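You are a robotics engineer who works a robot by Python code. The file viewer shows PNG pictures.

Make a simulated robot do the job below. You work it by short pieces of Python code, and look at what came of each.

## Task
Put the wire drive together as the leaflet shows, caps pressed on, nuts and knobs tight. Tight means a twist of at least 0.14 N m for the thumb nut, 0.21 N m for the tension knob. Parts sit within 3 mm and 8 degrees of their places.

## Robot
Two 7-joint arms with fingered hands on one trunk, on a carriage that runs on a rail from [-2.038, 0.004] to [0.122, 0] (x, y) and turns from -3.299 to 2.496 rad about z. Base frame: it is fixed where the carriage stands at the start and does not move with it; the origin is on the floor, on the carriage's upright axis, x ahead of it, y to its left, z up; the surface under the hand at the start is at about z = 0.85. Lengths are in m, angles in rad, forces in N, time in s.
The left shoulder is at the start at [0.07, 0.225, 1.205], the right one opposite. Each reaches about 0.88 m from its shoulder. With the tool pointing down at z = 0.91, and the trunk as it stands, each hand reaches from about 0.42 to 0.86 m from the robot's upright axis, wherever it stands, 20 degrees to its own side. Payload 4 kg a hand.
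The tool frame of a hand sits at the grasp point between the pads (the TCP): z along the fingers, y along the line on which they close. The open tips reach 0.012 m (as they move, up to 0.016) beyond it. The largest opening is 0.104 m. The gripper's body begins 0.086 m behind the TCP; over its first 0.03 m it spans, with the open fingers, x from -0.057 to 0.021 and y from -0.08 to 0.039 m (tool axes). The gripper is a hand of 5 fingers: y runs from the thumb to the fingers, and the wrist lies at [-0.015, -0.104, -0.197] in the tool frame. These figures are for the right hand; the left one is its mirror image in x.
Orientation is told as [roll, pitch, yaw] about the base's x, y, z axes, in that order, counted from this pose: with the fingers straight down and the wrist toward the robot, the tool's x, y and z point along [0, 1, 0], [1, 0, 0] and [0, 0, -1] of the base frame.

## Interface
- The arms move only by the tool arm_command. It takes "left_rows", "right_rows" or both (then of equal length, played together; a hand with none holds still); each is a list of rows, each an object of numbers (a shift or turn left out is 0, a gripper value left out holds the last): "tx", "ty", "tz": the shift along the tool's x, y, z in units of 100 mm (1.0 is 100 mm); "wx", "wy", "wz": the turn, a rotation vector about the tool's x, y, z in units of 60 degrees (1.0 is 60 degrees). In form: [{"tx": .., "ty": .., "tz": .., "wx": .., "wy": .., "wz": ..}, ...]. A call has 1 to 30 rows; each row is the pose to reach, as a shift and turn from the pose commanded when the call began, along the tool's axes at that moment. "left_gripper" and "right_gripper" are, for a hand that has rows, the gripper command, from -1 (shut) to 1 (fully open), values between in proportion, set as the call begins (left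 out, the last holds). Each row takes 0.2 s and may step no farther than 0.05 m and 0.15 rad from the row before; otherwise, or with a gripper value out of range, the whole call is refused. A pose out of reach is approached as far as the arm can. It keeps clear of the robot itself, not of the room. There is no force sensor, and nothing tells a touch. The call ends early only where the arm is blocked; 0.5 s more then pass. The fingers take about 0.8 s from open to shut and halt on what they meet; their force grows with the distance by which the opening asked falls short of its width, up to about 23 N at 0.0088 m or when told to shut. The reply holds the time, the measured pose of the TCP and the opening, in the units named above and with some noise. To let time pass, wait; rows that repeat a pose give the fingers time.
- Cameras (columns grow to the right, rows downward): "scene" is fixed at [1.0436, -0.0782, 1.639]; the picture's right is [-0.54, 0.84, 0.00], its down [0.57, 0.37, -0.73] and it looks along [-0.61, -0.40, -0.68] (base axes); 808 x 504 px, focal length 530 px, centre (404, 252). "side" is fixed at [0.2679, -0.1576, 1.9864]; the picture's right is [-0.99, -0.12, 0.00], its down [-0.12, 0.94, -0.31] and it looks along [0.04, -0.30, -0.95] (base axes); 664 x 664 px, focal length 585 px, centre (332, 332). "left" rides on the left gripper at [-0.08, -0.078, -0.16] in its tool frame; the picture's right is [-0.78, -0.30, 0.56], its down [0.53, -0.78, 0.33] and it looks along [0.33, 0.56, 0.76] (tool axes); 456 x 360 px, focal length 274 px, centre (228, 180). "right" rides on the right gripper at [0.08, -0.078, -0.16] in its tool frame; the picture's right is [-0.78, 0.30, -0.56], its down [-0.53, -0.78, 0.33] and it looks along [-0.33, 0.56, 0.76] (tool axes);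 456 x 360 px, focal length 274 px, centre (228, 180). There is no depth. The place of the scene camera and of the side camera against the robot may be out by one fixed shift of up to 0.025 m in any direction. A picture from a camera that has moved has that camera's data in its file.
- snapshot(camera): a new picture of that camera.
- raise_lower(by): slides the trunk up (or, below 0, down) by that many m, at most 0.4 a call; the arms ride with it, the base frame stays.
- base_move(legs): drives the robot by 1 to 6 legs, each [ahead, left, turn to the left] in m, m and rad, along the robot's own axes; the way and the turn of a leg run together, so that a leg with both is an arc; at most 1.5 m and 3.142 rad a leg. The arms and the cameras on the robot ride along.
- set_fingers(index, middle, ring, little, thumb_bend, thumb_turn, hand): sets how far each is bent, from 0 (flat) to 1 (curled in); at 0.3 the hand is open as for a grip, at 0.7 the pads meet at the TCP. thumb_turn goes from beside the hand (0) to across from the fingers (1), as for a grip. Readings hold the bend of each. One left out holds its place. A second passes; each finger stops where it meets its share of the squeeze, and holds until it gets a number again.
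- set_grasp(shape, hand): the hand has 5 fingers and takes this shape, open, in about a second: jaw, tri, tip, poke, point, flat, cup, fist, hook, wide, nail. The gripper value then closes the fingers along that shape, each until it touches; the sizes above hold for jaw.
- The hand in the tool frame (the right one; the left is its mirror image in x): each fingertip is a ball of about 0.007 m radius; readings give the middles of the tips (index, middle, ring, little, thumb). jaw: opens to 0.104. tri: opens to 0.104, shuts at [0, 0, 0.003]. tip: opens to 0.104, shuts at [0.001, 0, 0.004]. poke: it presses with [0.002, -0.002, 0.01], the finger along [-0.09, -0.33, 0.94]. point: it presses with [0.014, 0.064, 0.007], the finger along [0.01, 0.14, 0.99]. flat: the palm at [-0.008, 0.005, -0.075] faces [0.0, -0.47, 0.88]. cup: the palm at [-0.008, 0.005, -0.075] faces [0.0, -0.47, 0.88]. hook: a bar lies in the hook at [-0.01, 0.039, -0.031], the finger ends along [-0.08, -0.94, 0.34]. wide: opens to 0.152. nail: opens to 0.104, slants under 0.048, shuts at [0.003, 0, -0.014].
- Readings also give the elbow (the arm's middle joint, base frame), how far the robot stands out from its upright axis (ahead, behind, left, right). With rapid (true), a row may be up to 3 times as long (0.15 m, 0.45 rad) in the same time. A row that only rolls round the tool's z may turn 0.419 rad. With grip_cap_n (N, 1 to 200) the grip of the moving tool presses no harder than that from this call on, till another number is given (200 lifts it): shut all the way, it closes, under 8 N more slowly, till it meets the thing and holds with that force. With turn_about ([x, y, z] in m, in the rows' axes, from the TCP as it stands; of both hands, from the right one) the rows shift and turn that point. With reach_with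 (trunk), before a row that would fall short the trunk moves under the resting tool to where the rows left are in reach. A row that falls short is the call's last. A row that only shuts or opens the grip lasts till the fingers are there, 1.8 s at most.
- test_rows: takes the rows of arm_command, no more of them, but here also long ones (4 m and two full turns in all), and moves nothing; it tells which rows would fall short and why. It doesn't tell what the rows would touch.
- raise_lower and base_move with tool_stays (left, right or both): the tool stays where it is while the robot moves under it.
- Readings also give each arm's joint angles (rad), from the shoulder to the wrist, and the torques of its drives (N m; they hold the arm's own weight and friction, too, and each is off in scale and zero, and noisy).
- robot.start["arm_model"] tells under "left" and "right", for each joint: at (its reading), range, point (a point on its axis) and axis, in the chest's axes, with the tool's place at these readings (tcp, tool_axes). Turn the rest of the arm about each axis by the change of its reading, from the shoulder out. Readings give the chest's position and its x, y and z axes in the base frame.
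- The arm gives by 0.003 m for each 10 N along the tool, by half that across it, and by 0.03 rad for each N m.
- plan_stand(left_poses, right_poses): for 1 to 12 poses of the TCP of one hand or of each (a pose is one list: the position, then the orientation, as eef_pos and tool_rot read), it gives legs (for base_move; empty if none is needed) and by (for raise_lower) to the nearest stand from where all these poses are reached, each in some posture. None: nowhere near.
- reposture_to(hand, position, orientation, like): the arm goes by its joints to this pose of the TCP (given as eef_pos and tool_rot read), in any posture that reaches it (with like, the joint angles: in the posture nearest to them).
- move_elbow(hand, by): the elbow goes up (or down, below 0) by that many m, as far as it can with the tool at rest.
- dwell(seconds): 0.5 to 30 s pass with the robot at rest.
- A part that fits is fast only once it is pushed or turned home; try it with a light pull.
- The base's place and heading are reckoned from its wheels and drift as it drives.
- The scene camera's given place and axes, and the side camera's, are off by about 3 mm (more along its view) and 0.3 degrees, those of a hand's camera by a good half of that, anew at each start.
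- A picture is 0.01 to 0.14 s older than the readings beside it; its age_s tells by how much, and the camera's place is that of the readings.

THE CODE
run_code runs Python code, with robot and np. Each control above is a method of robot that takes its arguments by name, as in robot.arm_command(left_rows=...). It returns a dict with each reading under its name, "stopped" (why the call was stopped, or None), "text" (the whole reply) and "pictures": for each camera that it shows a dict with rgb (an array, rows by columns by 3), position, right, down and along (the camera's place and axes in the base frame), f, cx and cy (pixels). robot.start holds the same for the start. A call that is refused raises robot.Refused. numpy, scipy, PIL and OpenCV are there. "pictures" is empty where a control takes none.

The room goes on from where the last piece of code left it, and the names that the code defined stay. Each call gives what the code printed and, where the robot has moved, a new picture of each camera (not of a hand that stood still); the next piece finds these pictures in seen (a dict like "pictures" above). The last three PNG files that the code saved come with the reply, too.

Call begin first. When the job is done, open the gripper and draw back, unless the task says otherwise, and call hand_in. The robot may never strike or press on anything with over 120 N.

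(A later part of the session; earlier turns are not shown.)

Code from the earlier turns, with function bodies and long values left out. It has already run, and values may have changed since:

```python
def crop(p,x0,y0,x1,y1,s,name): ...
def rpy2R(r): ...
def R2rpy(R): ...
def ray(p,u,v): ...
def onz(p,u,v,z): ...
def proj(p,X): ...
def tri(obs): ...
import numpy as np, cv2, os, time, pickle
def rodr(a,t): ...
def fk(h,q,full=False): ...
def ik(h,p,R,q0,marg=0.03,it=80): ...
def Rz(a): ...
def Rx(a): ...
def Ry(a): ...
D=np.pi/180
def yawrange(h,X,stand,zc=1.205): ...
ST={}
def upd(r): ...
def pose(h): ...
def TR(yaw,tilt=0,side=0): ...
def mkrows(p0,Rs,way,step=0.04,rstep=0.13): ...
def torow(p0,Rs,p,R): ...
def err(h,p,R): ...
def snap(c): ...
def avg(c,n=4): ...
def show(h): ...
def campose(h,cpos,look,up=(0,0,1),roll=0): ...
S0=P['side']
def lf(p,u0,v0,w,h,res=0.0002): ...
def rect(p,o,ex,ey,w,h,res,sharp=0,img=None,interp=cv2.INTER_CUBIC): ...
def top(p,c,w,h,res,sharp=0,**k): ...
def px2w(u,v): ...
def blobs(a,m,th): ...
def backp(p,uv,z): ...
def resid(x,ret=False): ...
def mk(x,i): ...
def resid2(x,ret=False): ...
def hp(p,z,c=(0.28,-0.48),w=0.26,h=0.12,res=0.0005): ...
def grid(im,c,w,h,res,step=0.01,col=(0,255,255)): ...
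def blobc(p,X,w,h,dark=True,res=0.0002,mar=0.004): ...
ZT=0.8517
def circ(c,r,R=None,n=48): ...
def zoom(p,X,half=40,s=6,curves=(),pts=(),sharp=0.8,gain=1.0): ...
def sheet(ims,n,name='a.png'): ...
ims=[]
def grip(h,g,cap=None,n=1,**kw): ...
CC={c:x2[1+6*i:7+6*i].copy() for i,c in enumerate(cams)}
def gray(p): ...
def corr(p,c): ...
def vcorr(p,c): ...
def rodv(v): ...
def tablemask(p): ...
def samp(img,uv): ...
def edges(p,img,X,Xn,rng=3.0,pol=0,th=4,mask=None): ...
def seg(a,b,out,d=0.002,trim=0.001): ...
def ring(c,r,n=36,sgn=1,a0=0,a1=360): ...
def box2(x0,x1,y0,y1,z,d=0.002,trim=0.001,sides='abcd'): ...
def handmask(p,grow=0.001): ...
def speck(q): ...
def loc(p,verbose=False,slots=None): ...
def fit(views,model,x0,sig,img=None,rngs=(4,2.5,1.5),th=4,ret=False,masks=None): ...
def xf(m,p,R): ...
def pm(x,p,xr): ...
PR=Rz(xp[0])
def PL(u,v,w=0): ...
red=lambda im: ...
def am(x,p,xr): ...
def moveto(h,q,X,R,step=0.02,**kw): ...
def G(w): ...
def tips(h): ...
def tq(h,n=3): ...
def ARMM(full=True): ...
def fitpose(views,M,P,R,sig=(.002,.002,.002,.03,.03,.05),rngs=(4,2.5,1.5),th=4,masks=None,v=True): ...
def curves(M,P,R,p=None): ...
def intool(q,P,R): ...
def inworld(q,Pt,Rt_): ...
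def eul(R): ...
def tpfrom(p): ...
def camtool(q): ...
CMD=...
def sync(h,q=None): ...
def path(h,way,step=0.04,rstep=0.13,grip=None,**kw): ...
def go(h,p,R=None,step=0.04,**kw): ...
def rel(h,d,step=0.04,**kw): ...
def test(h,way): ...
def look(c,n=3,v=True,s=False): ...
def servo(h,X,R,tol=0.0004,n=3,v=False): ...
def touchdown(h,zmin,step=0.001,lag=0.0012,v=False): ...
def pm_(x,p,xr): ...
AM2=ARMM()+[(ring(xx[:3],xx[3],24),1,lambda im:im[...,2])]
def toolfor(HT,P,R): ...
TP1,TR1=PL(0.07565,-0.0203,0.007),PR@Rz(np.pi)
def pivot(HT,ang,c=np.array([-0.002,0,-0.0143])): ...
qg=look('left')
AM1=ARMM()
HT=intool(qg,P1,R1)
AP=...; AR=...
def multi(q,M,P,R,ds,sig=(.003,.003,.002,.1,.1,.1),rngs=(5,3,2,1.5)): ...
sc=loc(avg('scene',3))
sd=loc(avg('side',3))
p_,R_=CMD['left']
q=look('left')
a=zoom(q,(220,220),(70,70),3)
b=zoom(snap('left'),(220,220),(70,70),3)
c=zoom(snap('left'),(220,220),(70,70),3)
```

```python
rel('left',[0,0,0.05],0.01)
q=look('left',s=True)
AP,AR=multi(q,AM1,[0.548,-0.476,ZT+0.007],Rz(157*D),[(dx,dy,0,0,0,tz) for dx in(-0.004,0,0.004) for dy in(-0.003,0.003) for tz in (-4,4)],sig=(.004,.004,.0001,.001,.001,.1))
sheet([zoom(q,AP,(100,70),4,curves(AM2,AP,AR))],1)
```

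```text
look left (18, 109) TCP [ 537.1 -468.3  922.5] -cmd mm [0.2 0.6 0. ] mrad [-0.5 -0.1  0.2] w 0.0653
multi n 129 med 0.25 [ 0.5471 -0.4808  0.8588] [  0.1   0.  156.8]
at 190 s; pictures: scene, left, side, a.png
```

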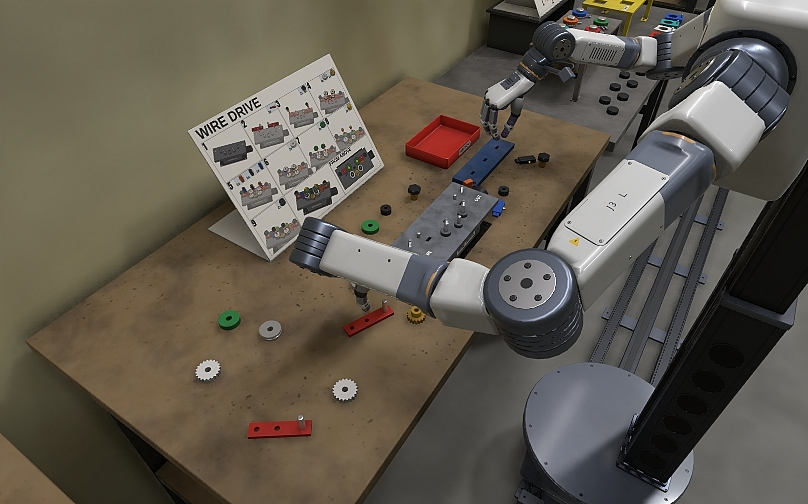

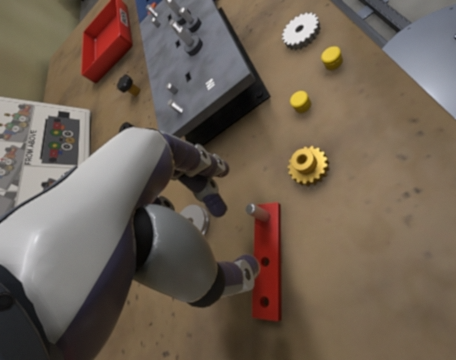

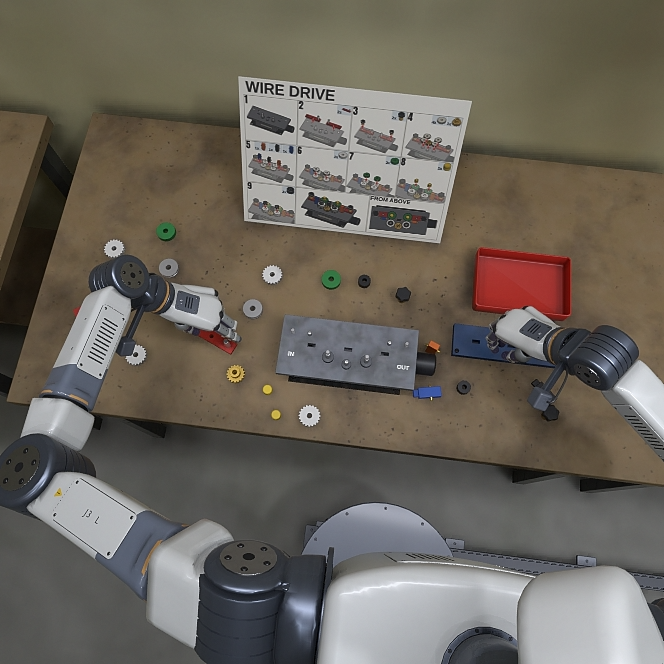

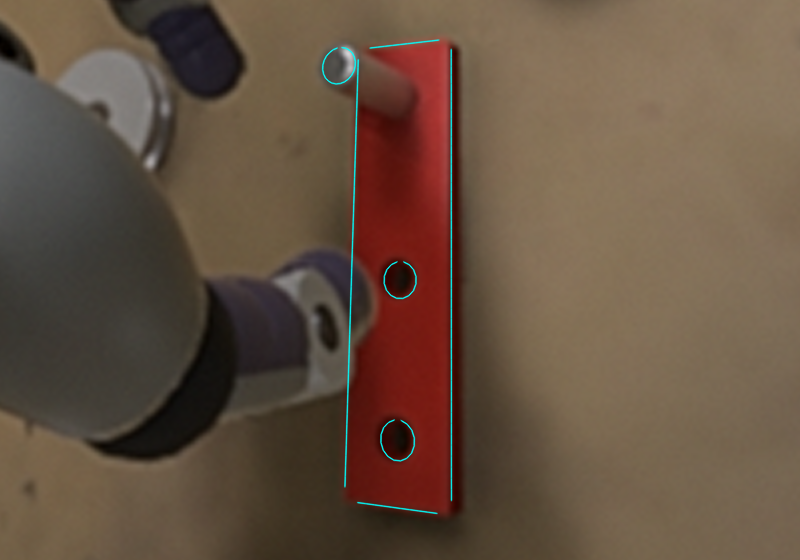

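```python
upd(robot.set_grasp(shape='nail',hand='left'))
def nailpick(AP,AR,off,cap,zt=0.8415,yaw=None):
    Rg=TR((eul(AR)[2]%360)-270 if yaw is None else yaw);Xg=AP+AR@[off,0,0]-Rg@[-0.002,0,0];Xg[2]=ZT
    go('left',Xg+[0,0,0.06],Rg,grip=G(0.034));go('left',Xg+[0,0,0.002],Rg,0.015)
    servo('left',Xg+[0,0,0.0],Rg,n=1)
    go('left',[Xg[0],Xg[1],zt],Rg,0.004)
    grip('left',-1,cap=cap,n=3);print(tips('left'))
    qg=look('left');P1,R1=fitpose(qg,AM2,AP,AR,sig=(.002,.002,.001,.03,.03,.05));HT=intool(qg,P1,R1);print('in tool',HT[0],eul(R1))
    return qg,HT
qg,HT=nailpick(AP,AR,0.013,14)
rel('left',[0,0,0.012],0.004);ims=[zoom(qg,(240,220),(100,70),3)]
for i in range(4):
    q=look('left',2,False);P2,R2=fitpose(q,AM2,*inworld(q,*HT),sig=(.002,.002,.001,.05,.1,.05),v=False);HT=intool(q,P2,R2);print(ST['time'],HT[0],eul(R2),fit.info['n'],ST['left_gripper_width'],tips('left')[0],tips('left')[4])
    ims.append(zoom(q,(240,220),(100,70),3,curves(AM2,P2,R2)));upd(robot.dwell(seconds=1.5))
sheet(ims[:3]+ims[-1:],2)
```

```text
servo left left over mm [ 0.22 -1.2  -0.33] (8, 0)
[[-2.6, 16.6, -14.1], [9.0, -3.5, -51.0], [25.7, -7.6, -59.6], [35.2, -7.8, -66.0], [-2.5, -18.2, -14.7]]
look left (8, 0) TCP [ 536.8 -477.9  842.6] -cmd mm [-0.2 -1.4  1.1] mrad [-7.4 -3.8  0.4] w 0.0208
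 fit n 58 med px 0.08 d mm [-1.82 -0.17  1.29] deg [ 0.6 -0.4  0.2] sd [0.09 0.21 0.35] [0.2 0.2 0.2]
in tool [ 0.0091 -0.0004 -0.0175] [ -0.6   0.1 157. ]
198.9 [ 0.0089 -0.0004 -0.0163] [ -1.5  -0.1 157.7] 55 0.0185 [-2.6, 15.7, -13.1] [-2.5, -18.2, -14.7]
200.4 [ 0.0089 -0.0003 -0.0161] [ -1.5  -0.2 157.7] 55 0.0185 [-2.6, 15.7, -13.1] [-2.5, -18.2, -14.7]
201.9 [ 0.0089 -0.0004 -0.0163] [ -1.6  -0.2 157.7] 57 0.0185 [-2.6, 15.7, -13.1] [-2.5, -18.2, -14.7]
203.4 [ 0.0089 -0.0003 -0.0161] [ -1.6  -0.4 157.5] 55 0.0185 [-2.6, 15.7, -13.1] [-2.5, -18.2, -14.7]
at 205 s; pictures: scene, left, side, a.png
```

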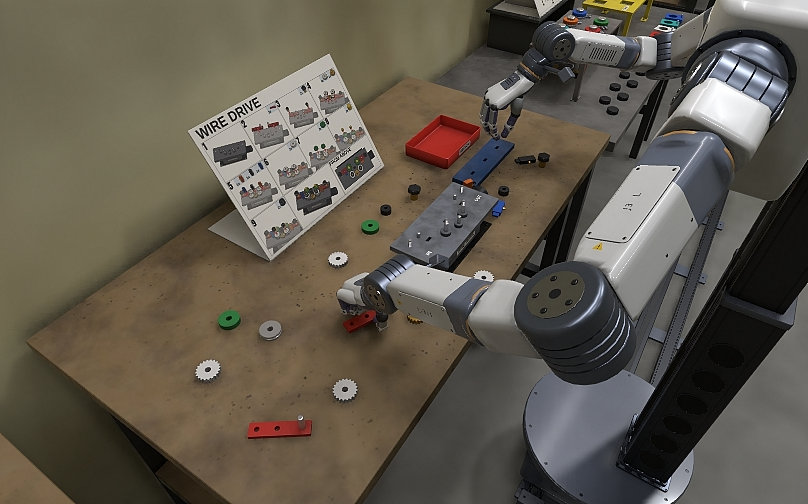

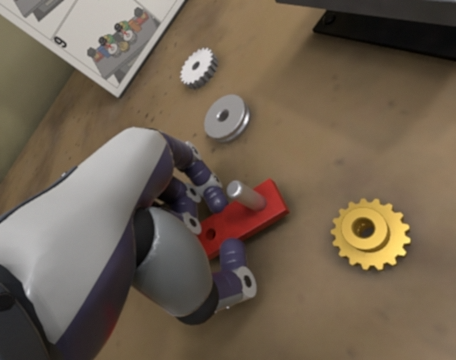

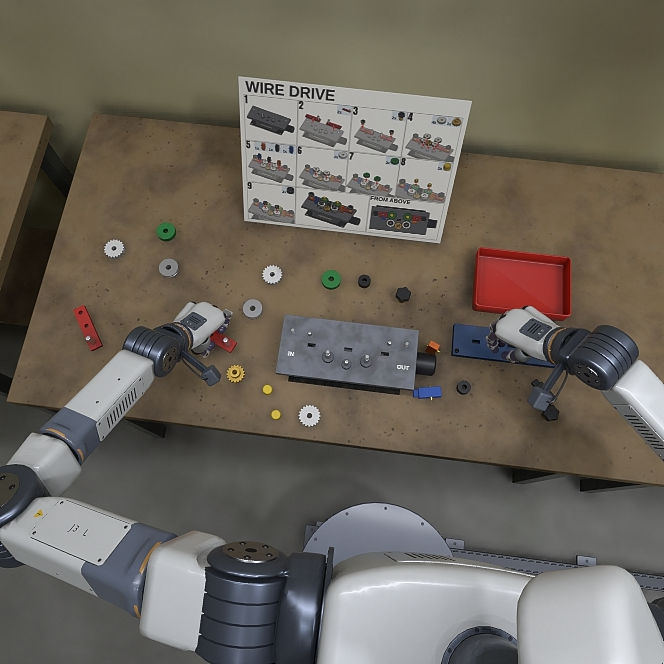

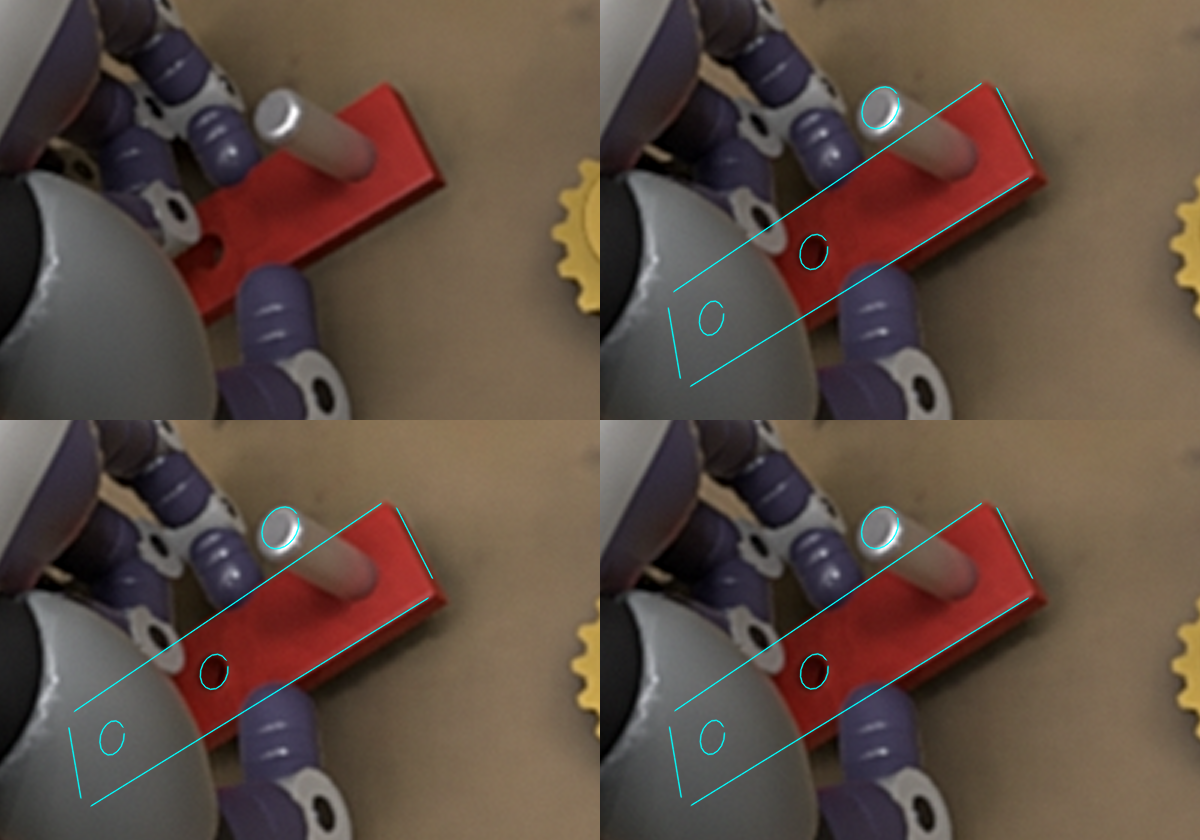

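```python
sync('left',q);Xt,Rt=toolfor(HT,TP1,TR1);p_,R_=CMD['left']
path('left',[([p_[0],p_[1],p_[2]+0.01],R_,0.005),([p_[0],p_[1],0.955],R_,0.012),([Xt[0],Xt[1],0.955],Rt,0.012),(Xt+[0,0,0.024],Rt,0.008)])
q=look('left',s=True);P2,R2=fitpose(q,AM2,*inworld(q,*HT),sig=(.001,.001,.0005,.05,.05,.05));print(P2-TP1,eul(R2@TR1.T))
sc=loc(avg('scene',4),True)
P3,R3=fitpose([q,sc],AM2,P2,R2,sig=(.001,.001,.001,.05,.05,.05));print(P3-TP1,eul(R3@TR1.T))
sheet([zoom(q,P2,(100,70),4,curves(AM2,P2,R2)),zoom(sc,P2,(30,28),10,curves(AM2,P2,R2))],2)
```

```text
look left (13, 75) TCP [ 339.  -491.   928.8] -cmd mm [0.2 1.  0.3] mrad [0.2 2.2 4.6] w 0.018
 fit n 60 med px 0.13 d mm [-0.03  0.3  -0.25] deg [-0.7 -0.5 -1.1] sd [0.09 0.19 0.3 ] [0.2 0.2 0.2]
[0.0002 0.0014 0.024 ] [-0.7 -0.4 -0.9]
loc scene n (119, 46) med 0.31 dTCP mm  rot mrad [ 0.3 -0.1  0. ]
 fit n 189 med px 0.22 d mm [ 0.14 -0.12 -0.63] deg [-0.6  0.3  0.2] sd [0.07 0.09 0.13] [0.2 0.2 0.1]
[0.0004 0.0013 0.0234] [-1.4 -0.1 -0.7]
at 212 s; pictures: scene, left, side, a.png
```

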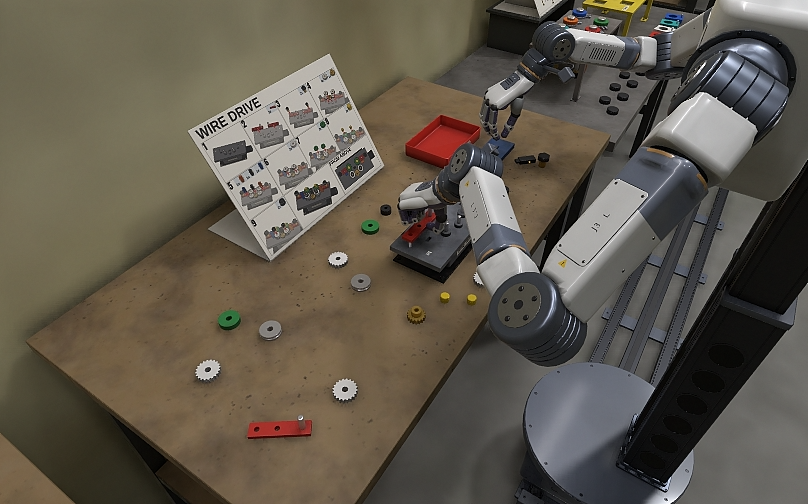

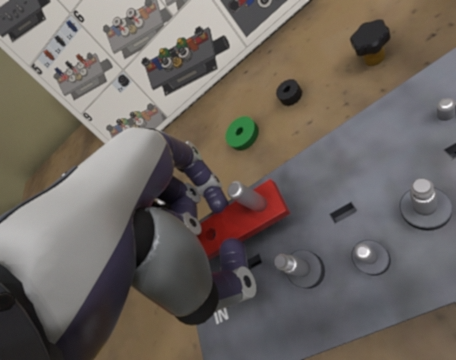

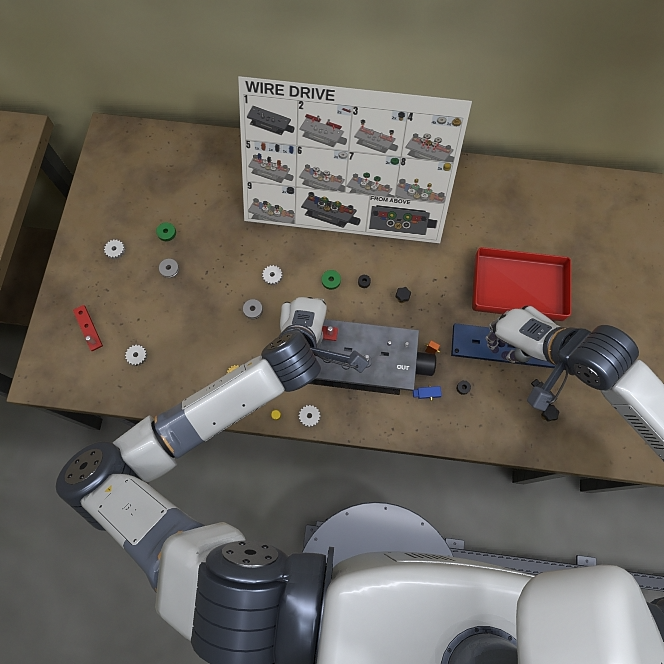

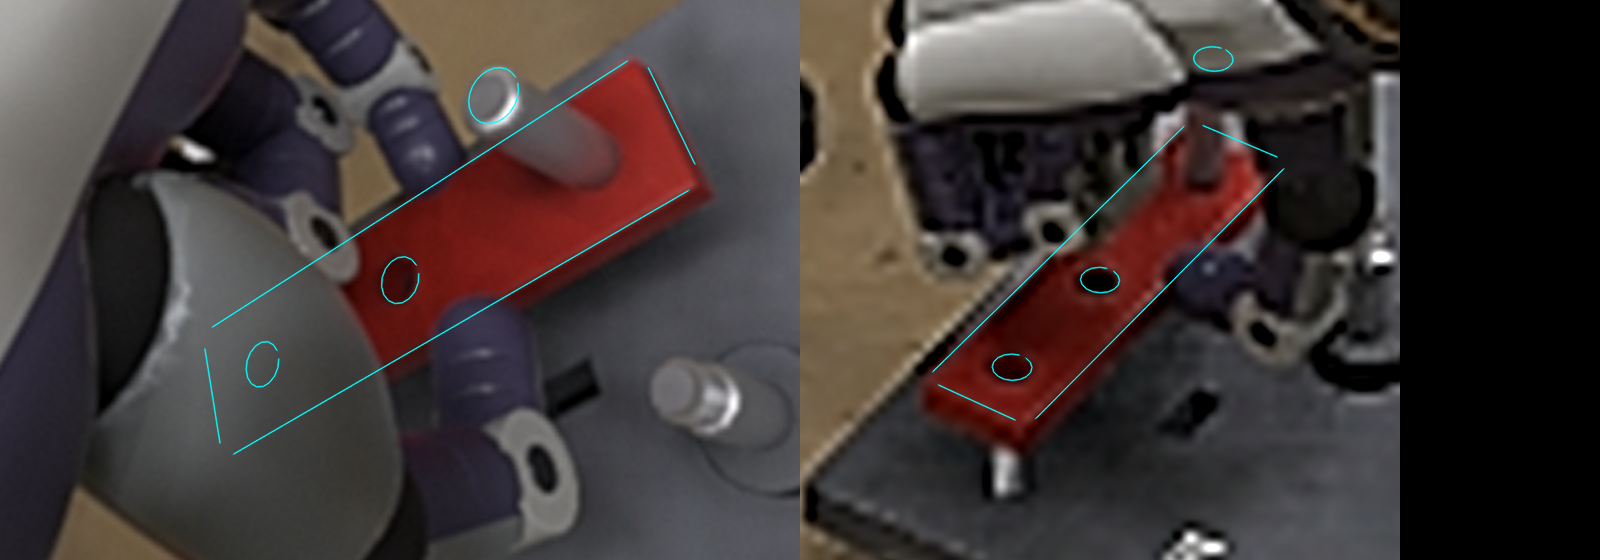

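```python
lib=r'''
def measure(h,M,HT,TP,TR_,sig=(.001,.001,.0005,.04,.04,.04),extra=(),s=False,n=3,v=True,rngs=(3,2,1.5)):
    q=look(h,n,False,s);vs=[q]+[loc(avg(c,3)) for c in extra]
    P,R=fitpose(vs,M,*inworld(q,*HT),sig=sig,v=False,rngs=rngs);H2=intool(q,P,R);pt,Rt=camtool(q)
    if v:print('part-target mm',np.round((P-TP)*1e3,2),'deg',eul(R@TR_.T),'| slip',np.round((H2[0]-HT[0])*1e3,1),'| tcp-cmd',np.round((pt-CMD[h][0])*1e3,1),'n',fit.info['n'],'med %.2f'%(fit.info['med'] or 9),q['nf'])
    return q,P,R,H2
def align(h,M,HT,TP,TR_,dz,tol=0.00025,n=4,**kw):
    for i in range(n+1):
        q,P,R,H2=measure(h,M,HT,TP,TR_,s=True,**kw)
        e=P-TP-[0,0,dz]
        if i==n or(np.linalg.norm(e[:2])<tol and abs(e[2])<0.001 and np.abs(eul(R@TR_.T)).max()<0.6):break
        go(h,*toolfor(H2,TP+[0,0,dz],TR_),0.004)
    return q,P,R,H2
def toolfor(HT,P,R):
    Rt=R@HT[1].T;return np.asarray(P)-Rt@HT[0],Rt
'''
open('lib9.py','w').write(lib);exec(lib)
HT=intool(q,(P2+P3)/2,R2)
q,P2,R2,HT=align('left',AM2,HT,TP1,TR1,0.018)
ims=[]
for dz in(0.002,0.002,0.002):
    rel('left',[0,0,-dz],0.001);q,P2,R2,H2=measure('left',AM2,HT,TP1,TR1)
sc=loc(avg('scene',4))
sheet([zoom(q,P2,(100,70),4,curves(AM2,P2,R2)),zoom(sc,P2,(30,28),10)],2)
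```

```text
part-target mm [ 0.31  1.25 23.79] deg [-0.8 -0.3 -0.9] | slip [-0.   0.1 -0.1] | tcp-cmd [0. 0. 0.] n 61 med 0.14 (13, 75)
part-target mm [-0.11 -0.65 17.84] deg [-1.5  0.5 -0. ] | slip [0.1 0.3 0.4] | tcp-cmd [0. 0. 0.] n 63 med 0.20 (12, 70)
part-target mm [ 0.35  0.55 18.13] deg [-0.6 -0.4  3.1] | slip [ 0.4 -0.2  0.4] | tcp-cmd [0. 0. 0.] n 61 med 0.15 (13, 57)
part-target mm [-0.09  0.56 19.3 ] deg [ 0.7 -0.3  0.5] | slip [ 0.4 -0.4 -0. ] | tcp-cmd [0. 0. 0.] n 62 med 0.14 (13, 71)
part-target mm [ 0.4  -0.58 18.12] deg [ 0.1 -0.  -0.1] | slip [ 0.4 -0.4  0. ] | tcp-cmd [0. 0. 0.] n 63 med 0.12 (13, 71)
part-target mm [ 0.85 -0.79 16.01] deg [ 0.3 -0.1 -0.1] | slip [ 0.  -0.  -0.1] | tcp-cmd [ 0.4 -0.2 -0.2] n 62 med 0.13 (12, 70)
part-target mm [ 0.76 -1.04 14.3 ] deg [-0.5  0.1 -0.1] | slip [0.1 0.1 0.3] | tcp-cmd [ 0.3 -0.3  0.5] n 62 med 0.18 (11, 58)
part-target mm [ 0.17  0.12 12.18] deg [ 0.4 -0.4  0.1] | slip [ 0.  -0.2 -0.4] | tcp-cmd [-0.3  0.5 -0.3] n 59 med 0.11 (12, 59)
at 217 s; pictures: scene, left, side, a.png
```

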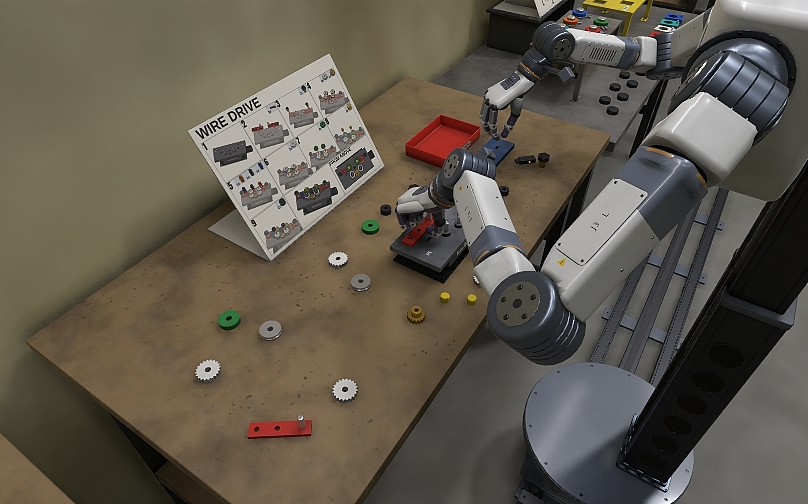

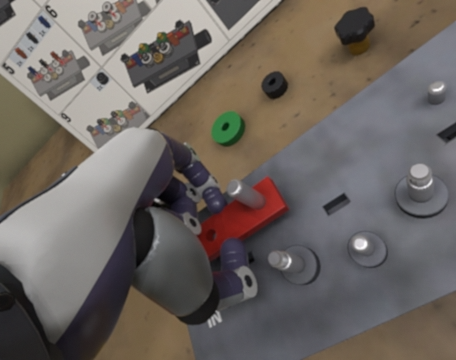

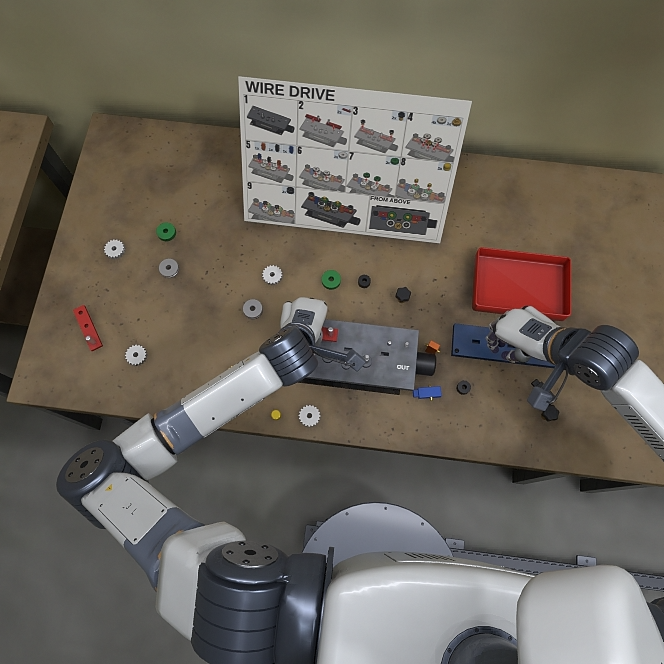

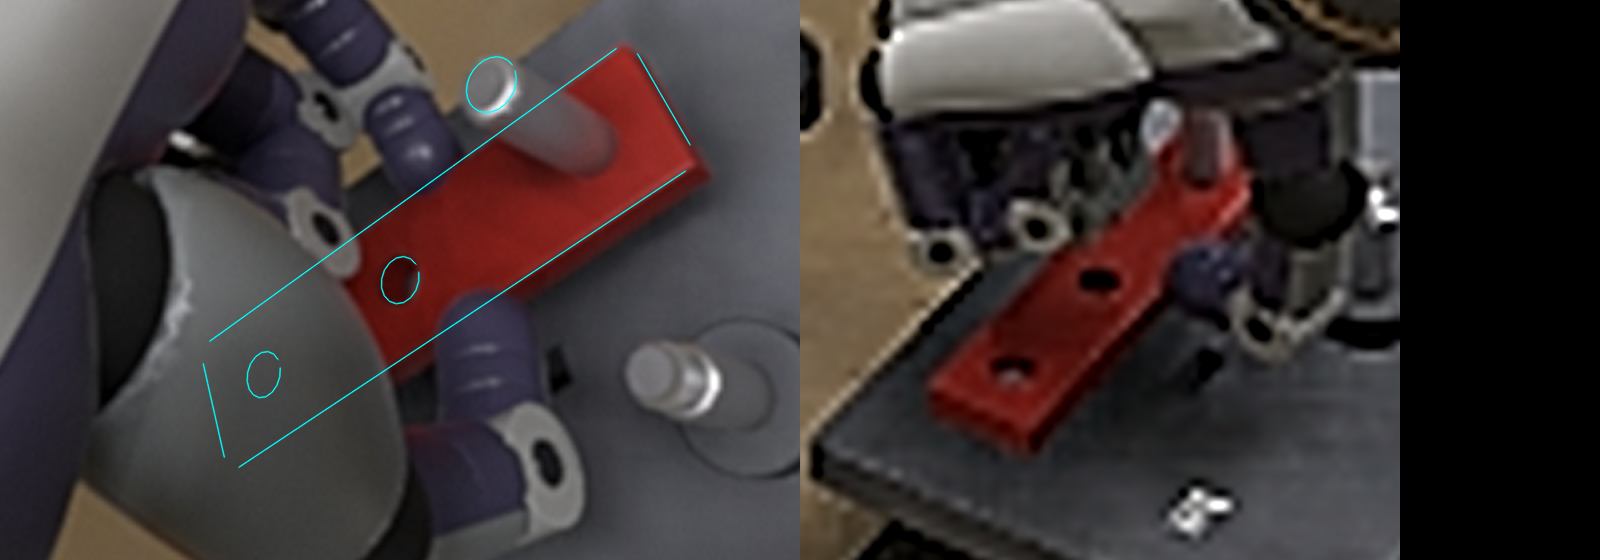

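```python
for dz in(0.002,0.002,0.002,0.003,0.003):
    rel('left',[0,0,-dz],0.001);q,P2,R2,H2=measure('left',AM2,H2,TP1,TR1)
    if camtool(q)[0][2]-CMD['left'][0][2]>0.002 or np.abs(eul(R2@TR1.T)).max()>4:break
sc=loc(avg('scene',4))
sheet([zoom(q,P2,(100,70),4,curves(AM2,P2,R2)),zoom(sc,P2,(30,28),10)],2)
```

```text
part-target mm [0.23 0.03 9.91] deg [ 0.6 -0.9 -0.3] | slip [ 0.1 -0.  -0.3] | tcp-cmd [-0.3  0.4 -0.9] n 58 med 0.10 (11, 59)
part-target mm [ 0.38 -0.06  8.62] deg [ 0.7 -1.4 -1.4] | slip [ 0.2  0.2 -0.1] | tcp-cmd [-0.3  0.5 -0.4] n 59 med 0.10 (11, 60)
part-target mm [ 0.37 -0.01  6.93] deg [ 0.5 -1.8 -1.8] | slip [0.  0.  0.1] | tcp-cmd [-0.4  0.7  0. ] n 60 med 0.11 (10, 61)
part-target mm [0.28 0.12 4.1 ] deg [ 1.2 -2.3 -1.2] | slip [-0.2 -0.5 -0.8] | tcp-cmd [-0.3  0.2 -0.6] n 56 med 0.09 (10, 62)
part-target mm [-0.14 -0.    1.89] deg [ 0.6 -0.6 -0.9] | slip [ 0.1 -0.1  0.2] | tcp-cmd [-0.7  0.   0.4] n 57 med 0.08 (10, 62)
at 220 s; pictures: scene, left, side, a.png
```

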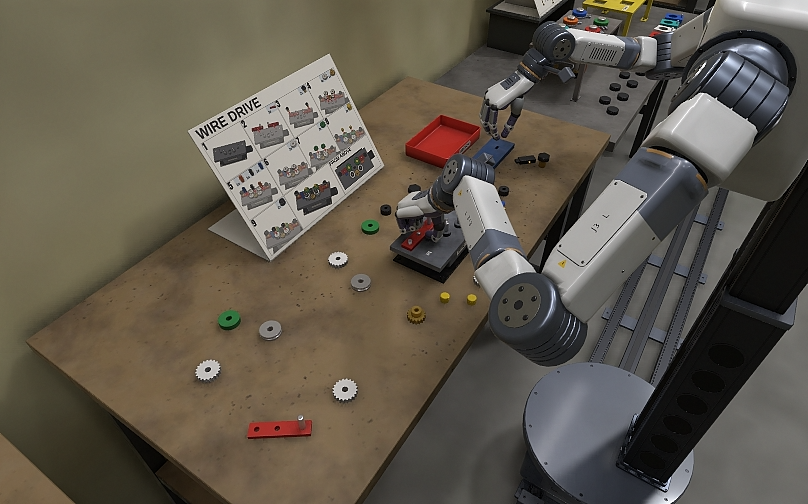

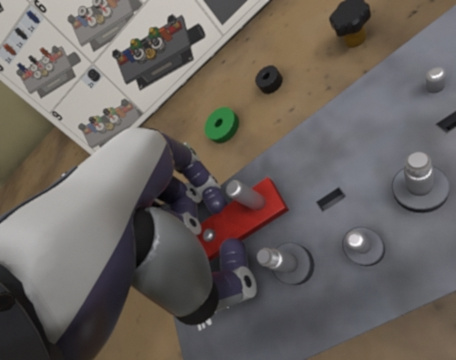

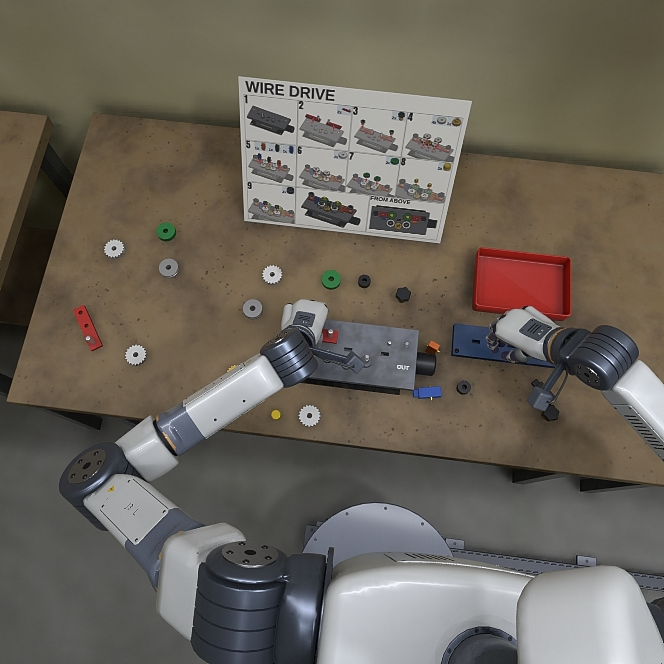

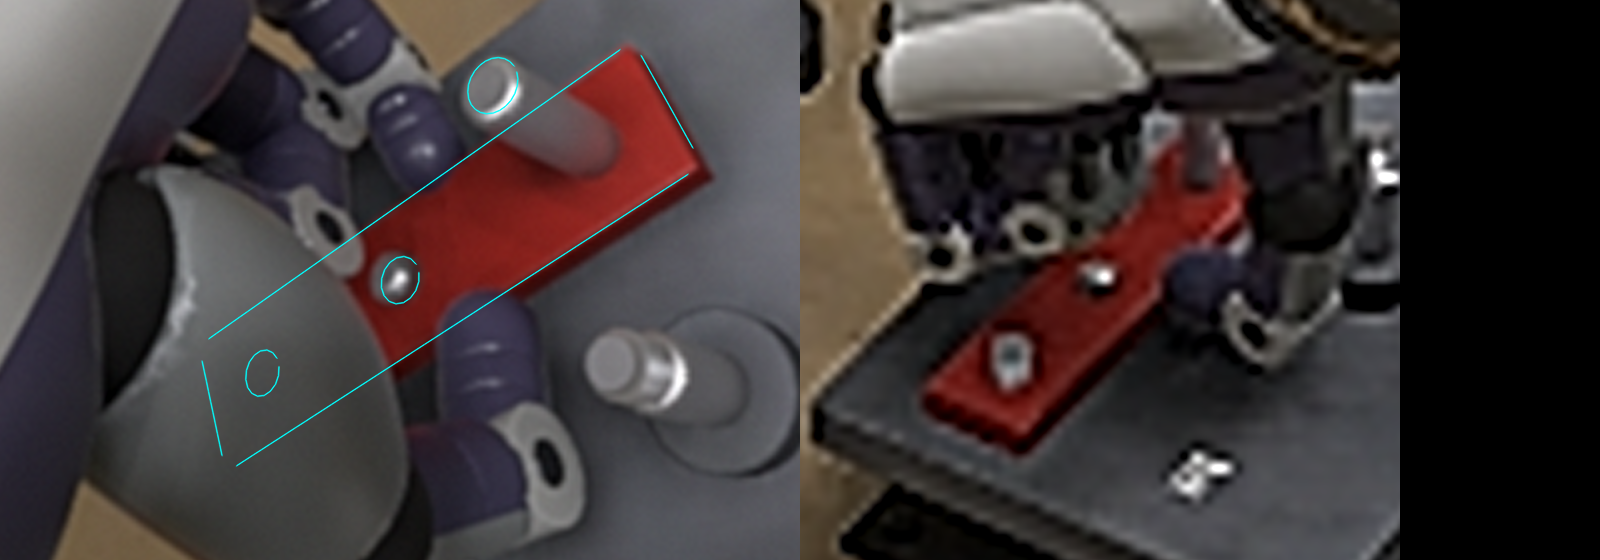

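```python
rel('left',[0,0,-0.002],0.001);q,P2,R2,H2=measure('left',AM2,H2,TP1,TR1)
grip('left',G(0.034),cap=14,n=2);rel('left',[0,0,0.05],0.01)
rel('left',[0.04,0,0.0],0.02)
q=look('left',s=True);sc=loc(avg('scene',4));P3,R3=fitpose([q,sc],AM2,TP1,TR1,sig=(.001,.001,.002,.05,.05,.05))
sheet([zoom(q,P3,(100,70),4,curves(AM2,P3,R3)),zoom(sc,P3,(30,28),10)],2)
```

```text
part-target mm [-0.12 -0.03  1.93] deg [ 0.6 -0.7 -0.8] | slip [-0.  -0.  -0.2] | tcp-cmd [-0.7 -0.1  2.2] n 56 med 0.10 (11, 62)
look left (13, 94) TCP [ 378.6 -491.6  952. ] -cmd mm [ 0.   0.6 -1.3] mrad [ 0.   1.6 -8.5] w 0.0349
 fit n 221 med px 0.16 d mm [0.82 1.54 4.71] deg [-0.7 -0.8  0.6] sd [0.04 0.09 0.2 ] [0.1 0.1 0.1]
at 225 s; pictures: scene, left, side, a.png
```

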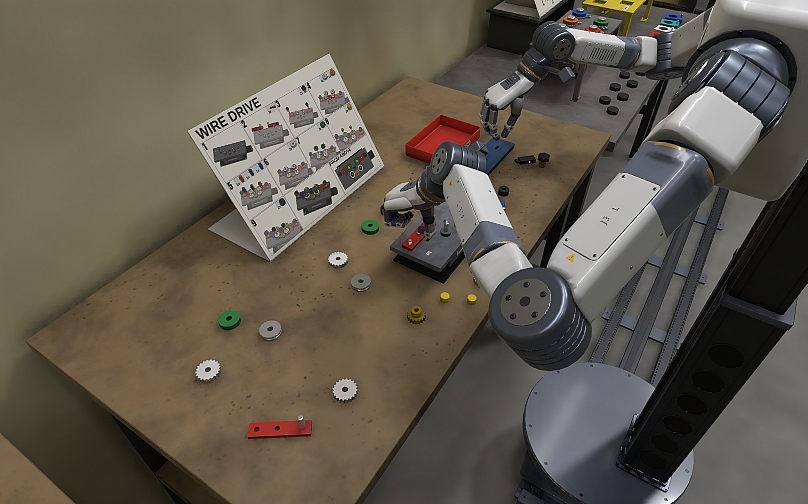

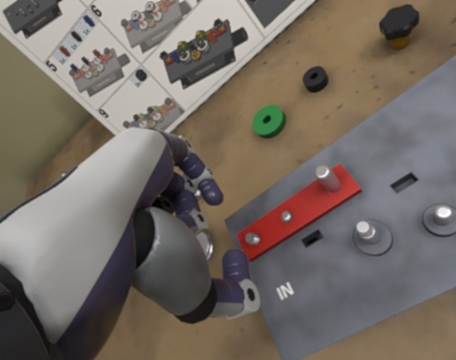

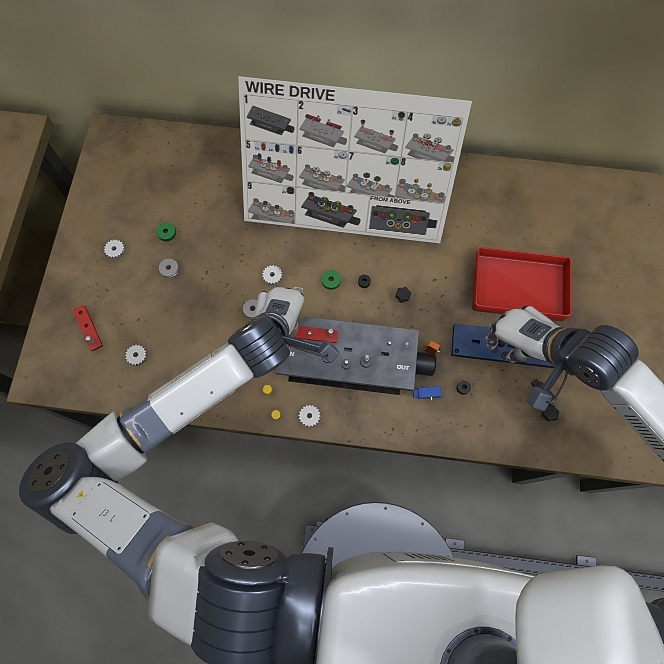

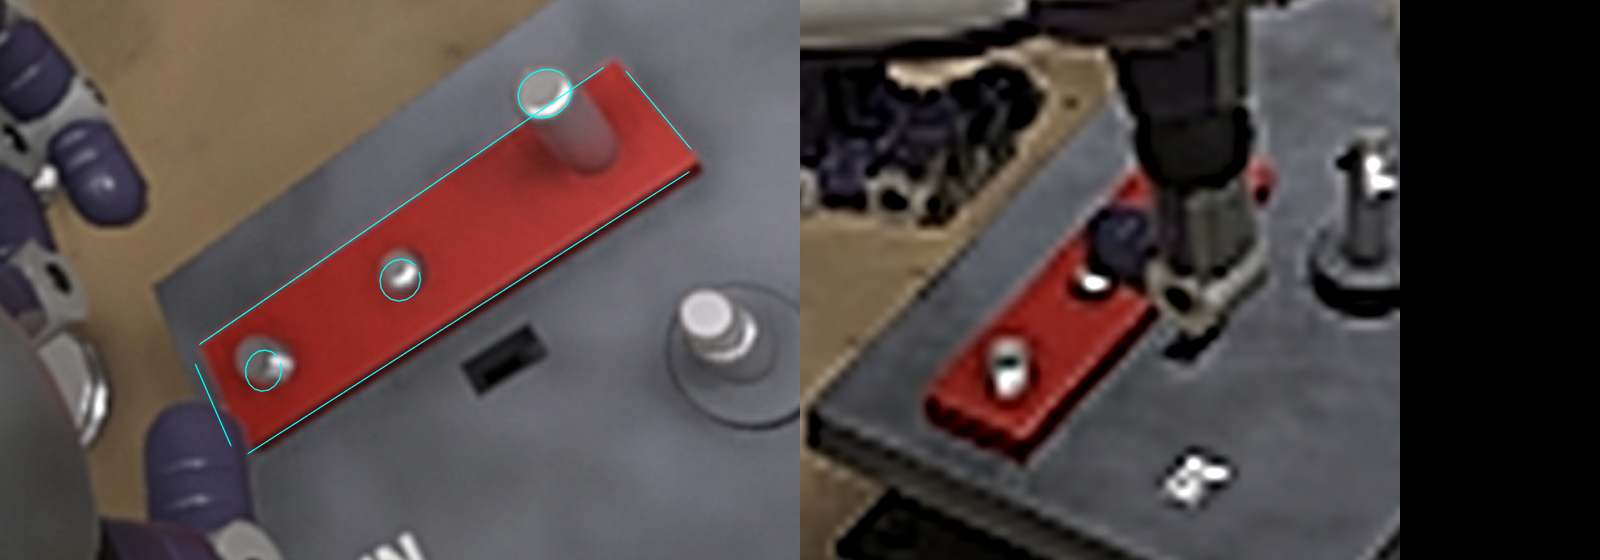

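```python
q0=q
go('left',(0.42,-0.49,0.99),TR(-120),0.03);go('left',(0.50,-0.50,0.95),TR(-160),0.03)
q=look('left',s=True);sc=loc(avg('scene',4));sd=loc(avg('side',4))
Mz=[AM2[i] for i in (0,1,2,3,6)]
for vs in([q],[q0],[sc],[sd],[q,q0,sd]): P3,R3=fitpose(vs,Mz,TP1,TR1,sig=(.0001,.0001,.003,.005,.005,.005))
sheet([zoom(q,TP1,(70,70),5,curves(AM2,TP1,TR1)),zoom(q,TP1,(70,70),5)],2)
```

```text
look left (19, 86) TCP [ 500.1 -500.4  950.1] -cmd mm [ 0.1 -0.4  0.1] mrad [-1.5  3.3  2.1] w 0.0349
 fit n 128 med px 0.29 d mm [ 0.18 -0.2   0.03] deg [-1.   0.2  0.4] sd [0.09 0.06 0.11] [0.2 0.1 0.1]
 fit n 129 med px 0.24 d mm [0.25 0.34 2.  ] deg [-0.6  0.4  0.1] sd [0.06 0.08 0.18] [0.1 0.1 0.1]
 fit n 78 med px 0.28 d mm [ 0.06 -0.1  -0.31] deg [-0.5  0.3  0.1] sd [0.1  0.09 0.23] [0.2 0.2 0.2]
 fit n 135 med px 0.14 d mm [0.24 0.08 1.33] deg [-0.6  0.1  0.1] sd [0.07 0.1  0.36] [0.2 0.2 0.1]
 fit n 392 med px 0.19 d mm [ 0.57 -0.11  0.65] deg [-1.1 -0.   0.4] sd [0.03 0.04 0.08] [0.1 0.1 0.1]
at 227 s; pictures: scene, left, side, a.png
```

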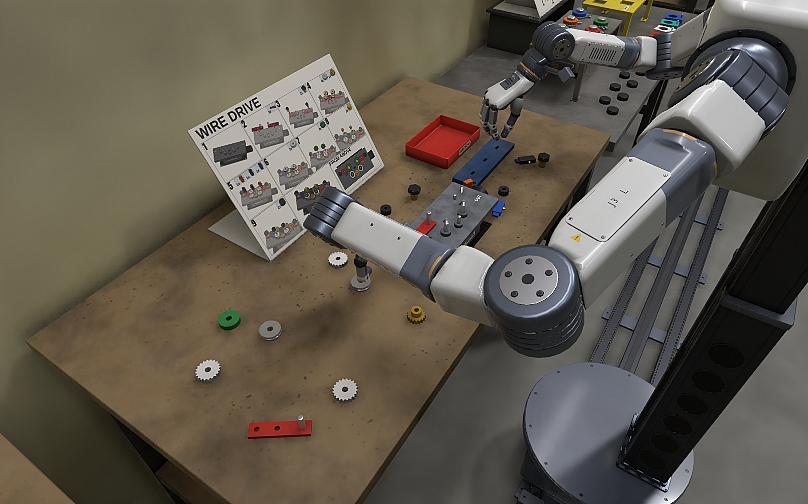

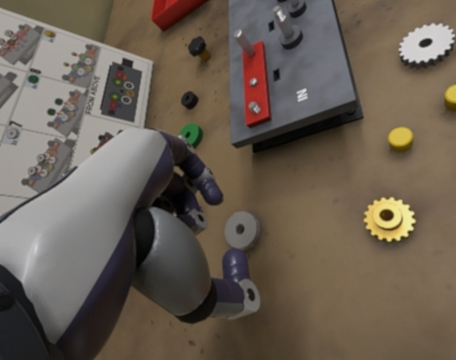

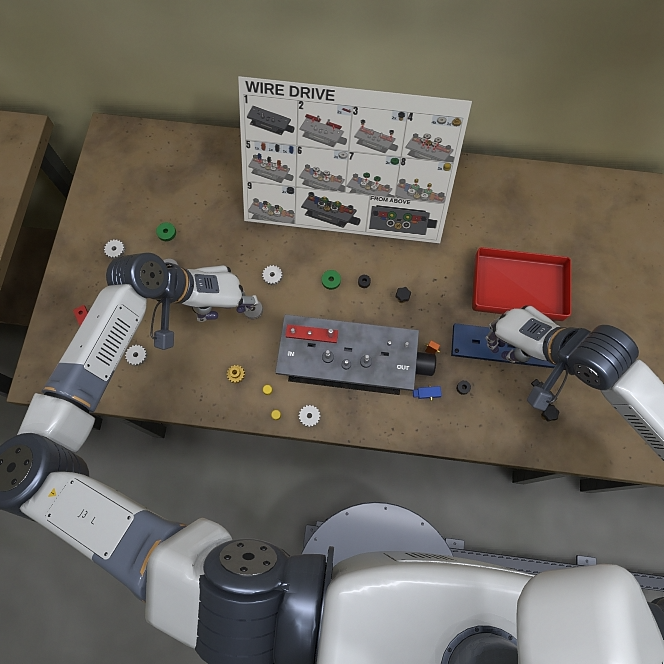

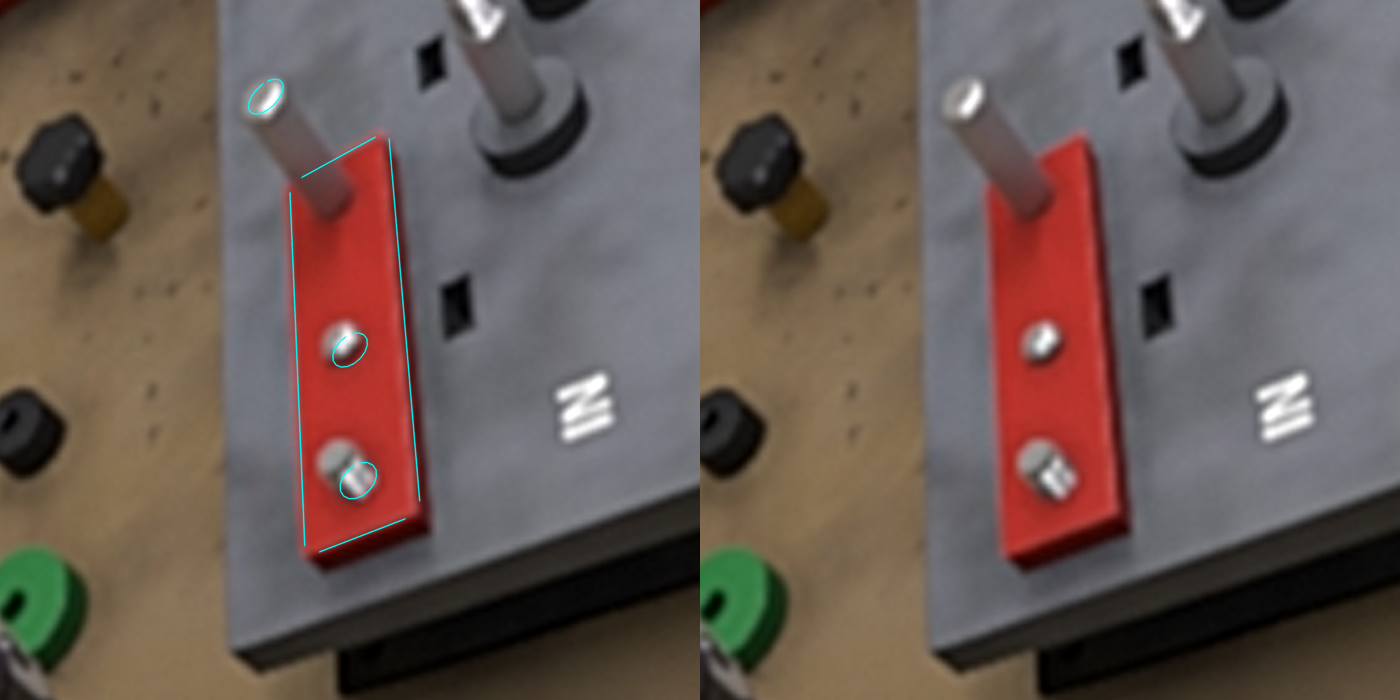

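```python
sd=loc(avg('side',4));A2P,A2R=fitpose(corr(S0|{'cam':'side'},CC['side']),AM1,[0.8015,-0.4725,ZT+0.007],Rz(125*D),sig=(.003,.003,.0001,.001,.001,.05));print(A2P,eul(A2R))
TP2,TR2=PL(-0.07565,-0.0203,0.007),PR.copy()
def pl(X,R): return list(map(float,X))+list(map(float,R2rpy(R)))
poses=[pl((0.795,-0.463,0.843),TR(35)),pl((0.795,-0.463,0.95),TR(35)),pl((0.5,-0.48,0.96),TR(-30)),pl((0.205,-0.491,0.96),TR(-90)),pl((0.205,-0.491,0.905),TR(-90))]
print(robot.plan_stand(right_poses=poses)['text'])
def chk(h,heading,zc,poses,q0=None,x=0.119):
    q=np.array(ST[h+'_joint angles']) if q0 is None else q0;Rc=Rz(heading*D);c=np.array([x,0,zc]);o=[]
    for X,R in poses:
        q,ok=ik(h,Rc.T@(np.array(X)-c),Rc.T@R,q);o.append((ok,np.round(q,2).tolist()))
    return o
PP=[((0.5,-0.48,0.96),TR(-30)),((0.795,-0.463,0.95),TR(35)),((0.795,-0.463,0.843),TR(35)),((0.5,-0.48,0.96),TR(-30)),((0.205,-0.491,0.96),TR(-90)),((0.205,-0.491,0.905),TR(-90))]
for hd,zc in[(0,1.2),(-10,1.2),(10,1.25)]:
    print(hd,zc)
    for o in chk('right',hd,zc,PP):print('  ',o)
```

```text
fit n 143 med px 0.10 d mm [-0.6   0.29  0.02] deg [-0.  -0.   0.7] sd [0.09 0.1  0.1 ] [0.1 0.1 0.1]
[ 0.8009 -0.4722  0.8587] [ -0.    0.  125.7]
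legs: None
by: None
0 1.2
   (True, [0.23, 2.1, -0.76, 2.3, 0.8, -0.68, 1.6])
   (False, [-1.12, 2.29, 0.49, 1.07, 2.83, -0.68, -1.08])
   (False, [-1.12, 2.27, 0.36, 1.29, 2.83, -0.38, -1.09])
   (False, [-0.33, 2.54, -0.72, 2.28, 2.83, 0.39, -0.12])
   (False, [-0.17, 2.54, -1.55, 2.48, 2.83, 0.5, 0.36])
   (False, [-0.6, 2.33, -1.3, 2.48, 2.83, 0.85, 0.58])
-10 1.2
   (True, [0.05, 1.52, -0.17, 2.22, 0.88, -1.19, 1.14])
   (True, [1.26, 0.48, -0.62, 0.55, 1.26, -1.3, -0.95])
   (False, [1.26, 0.34, -0.59, 0.12, 1.3, -1.11, -1.27])
   (False, [1.5, 0.55, -0.95, 0.06, 1.13, -1.44, -0.21])
   (False, [1.35, 1.14, -1.16, 0.06, 1.17, -1.68, 0.29])
   (False, [1.04, 1.07, -1.22, 0.06, 1.46, -1.51, 0.36])
10 1.25
   (True, [0.31, 2.17, -1.2, 2.31, 0.32, -0.56, 2.05])
   (True, [-1.12, 2.27, -0.01, 1.0, 0.44, 0.73, 1.54])
   (False, [-1.12, 2.25, -0.06, 1.15, 0.94, 0.44, 0.98])
   (True, [0.46, 2.14, -1.28, 2.31, 0.41, -0.6, 1.89])
   (False, [0.66, 2.54, -2.18, 2.48, 0.01, -0.72, 2.72])
   (False, [0.82, 2.31, -2.37, 2.48, -0.09, -1.01, 2.83])
at 227 s; pictures: scene, side
```

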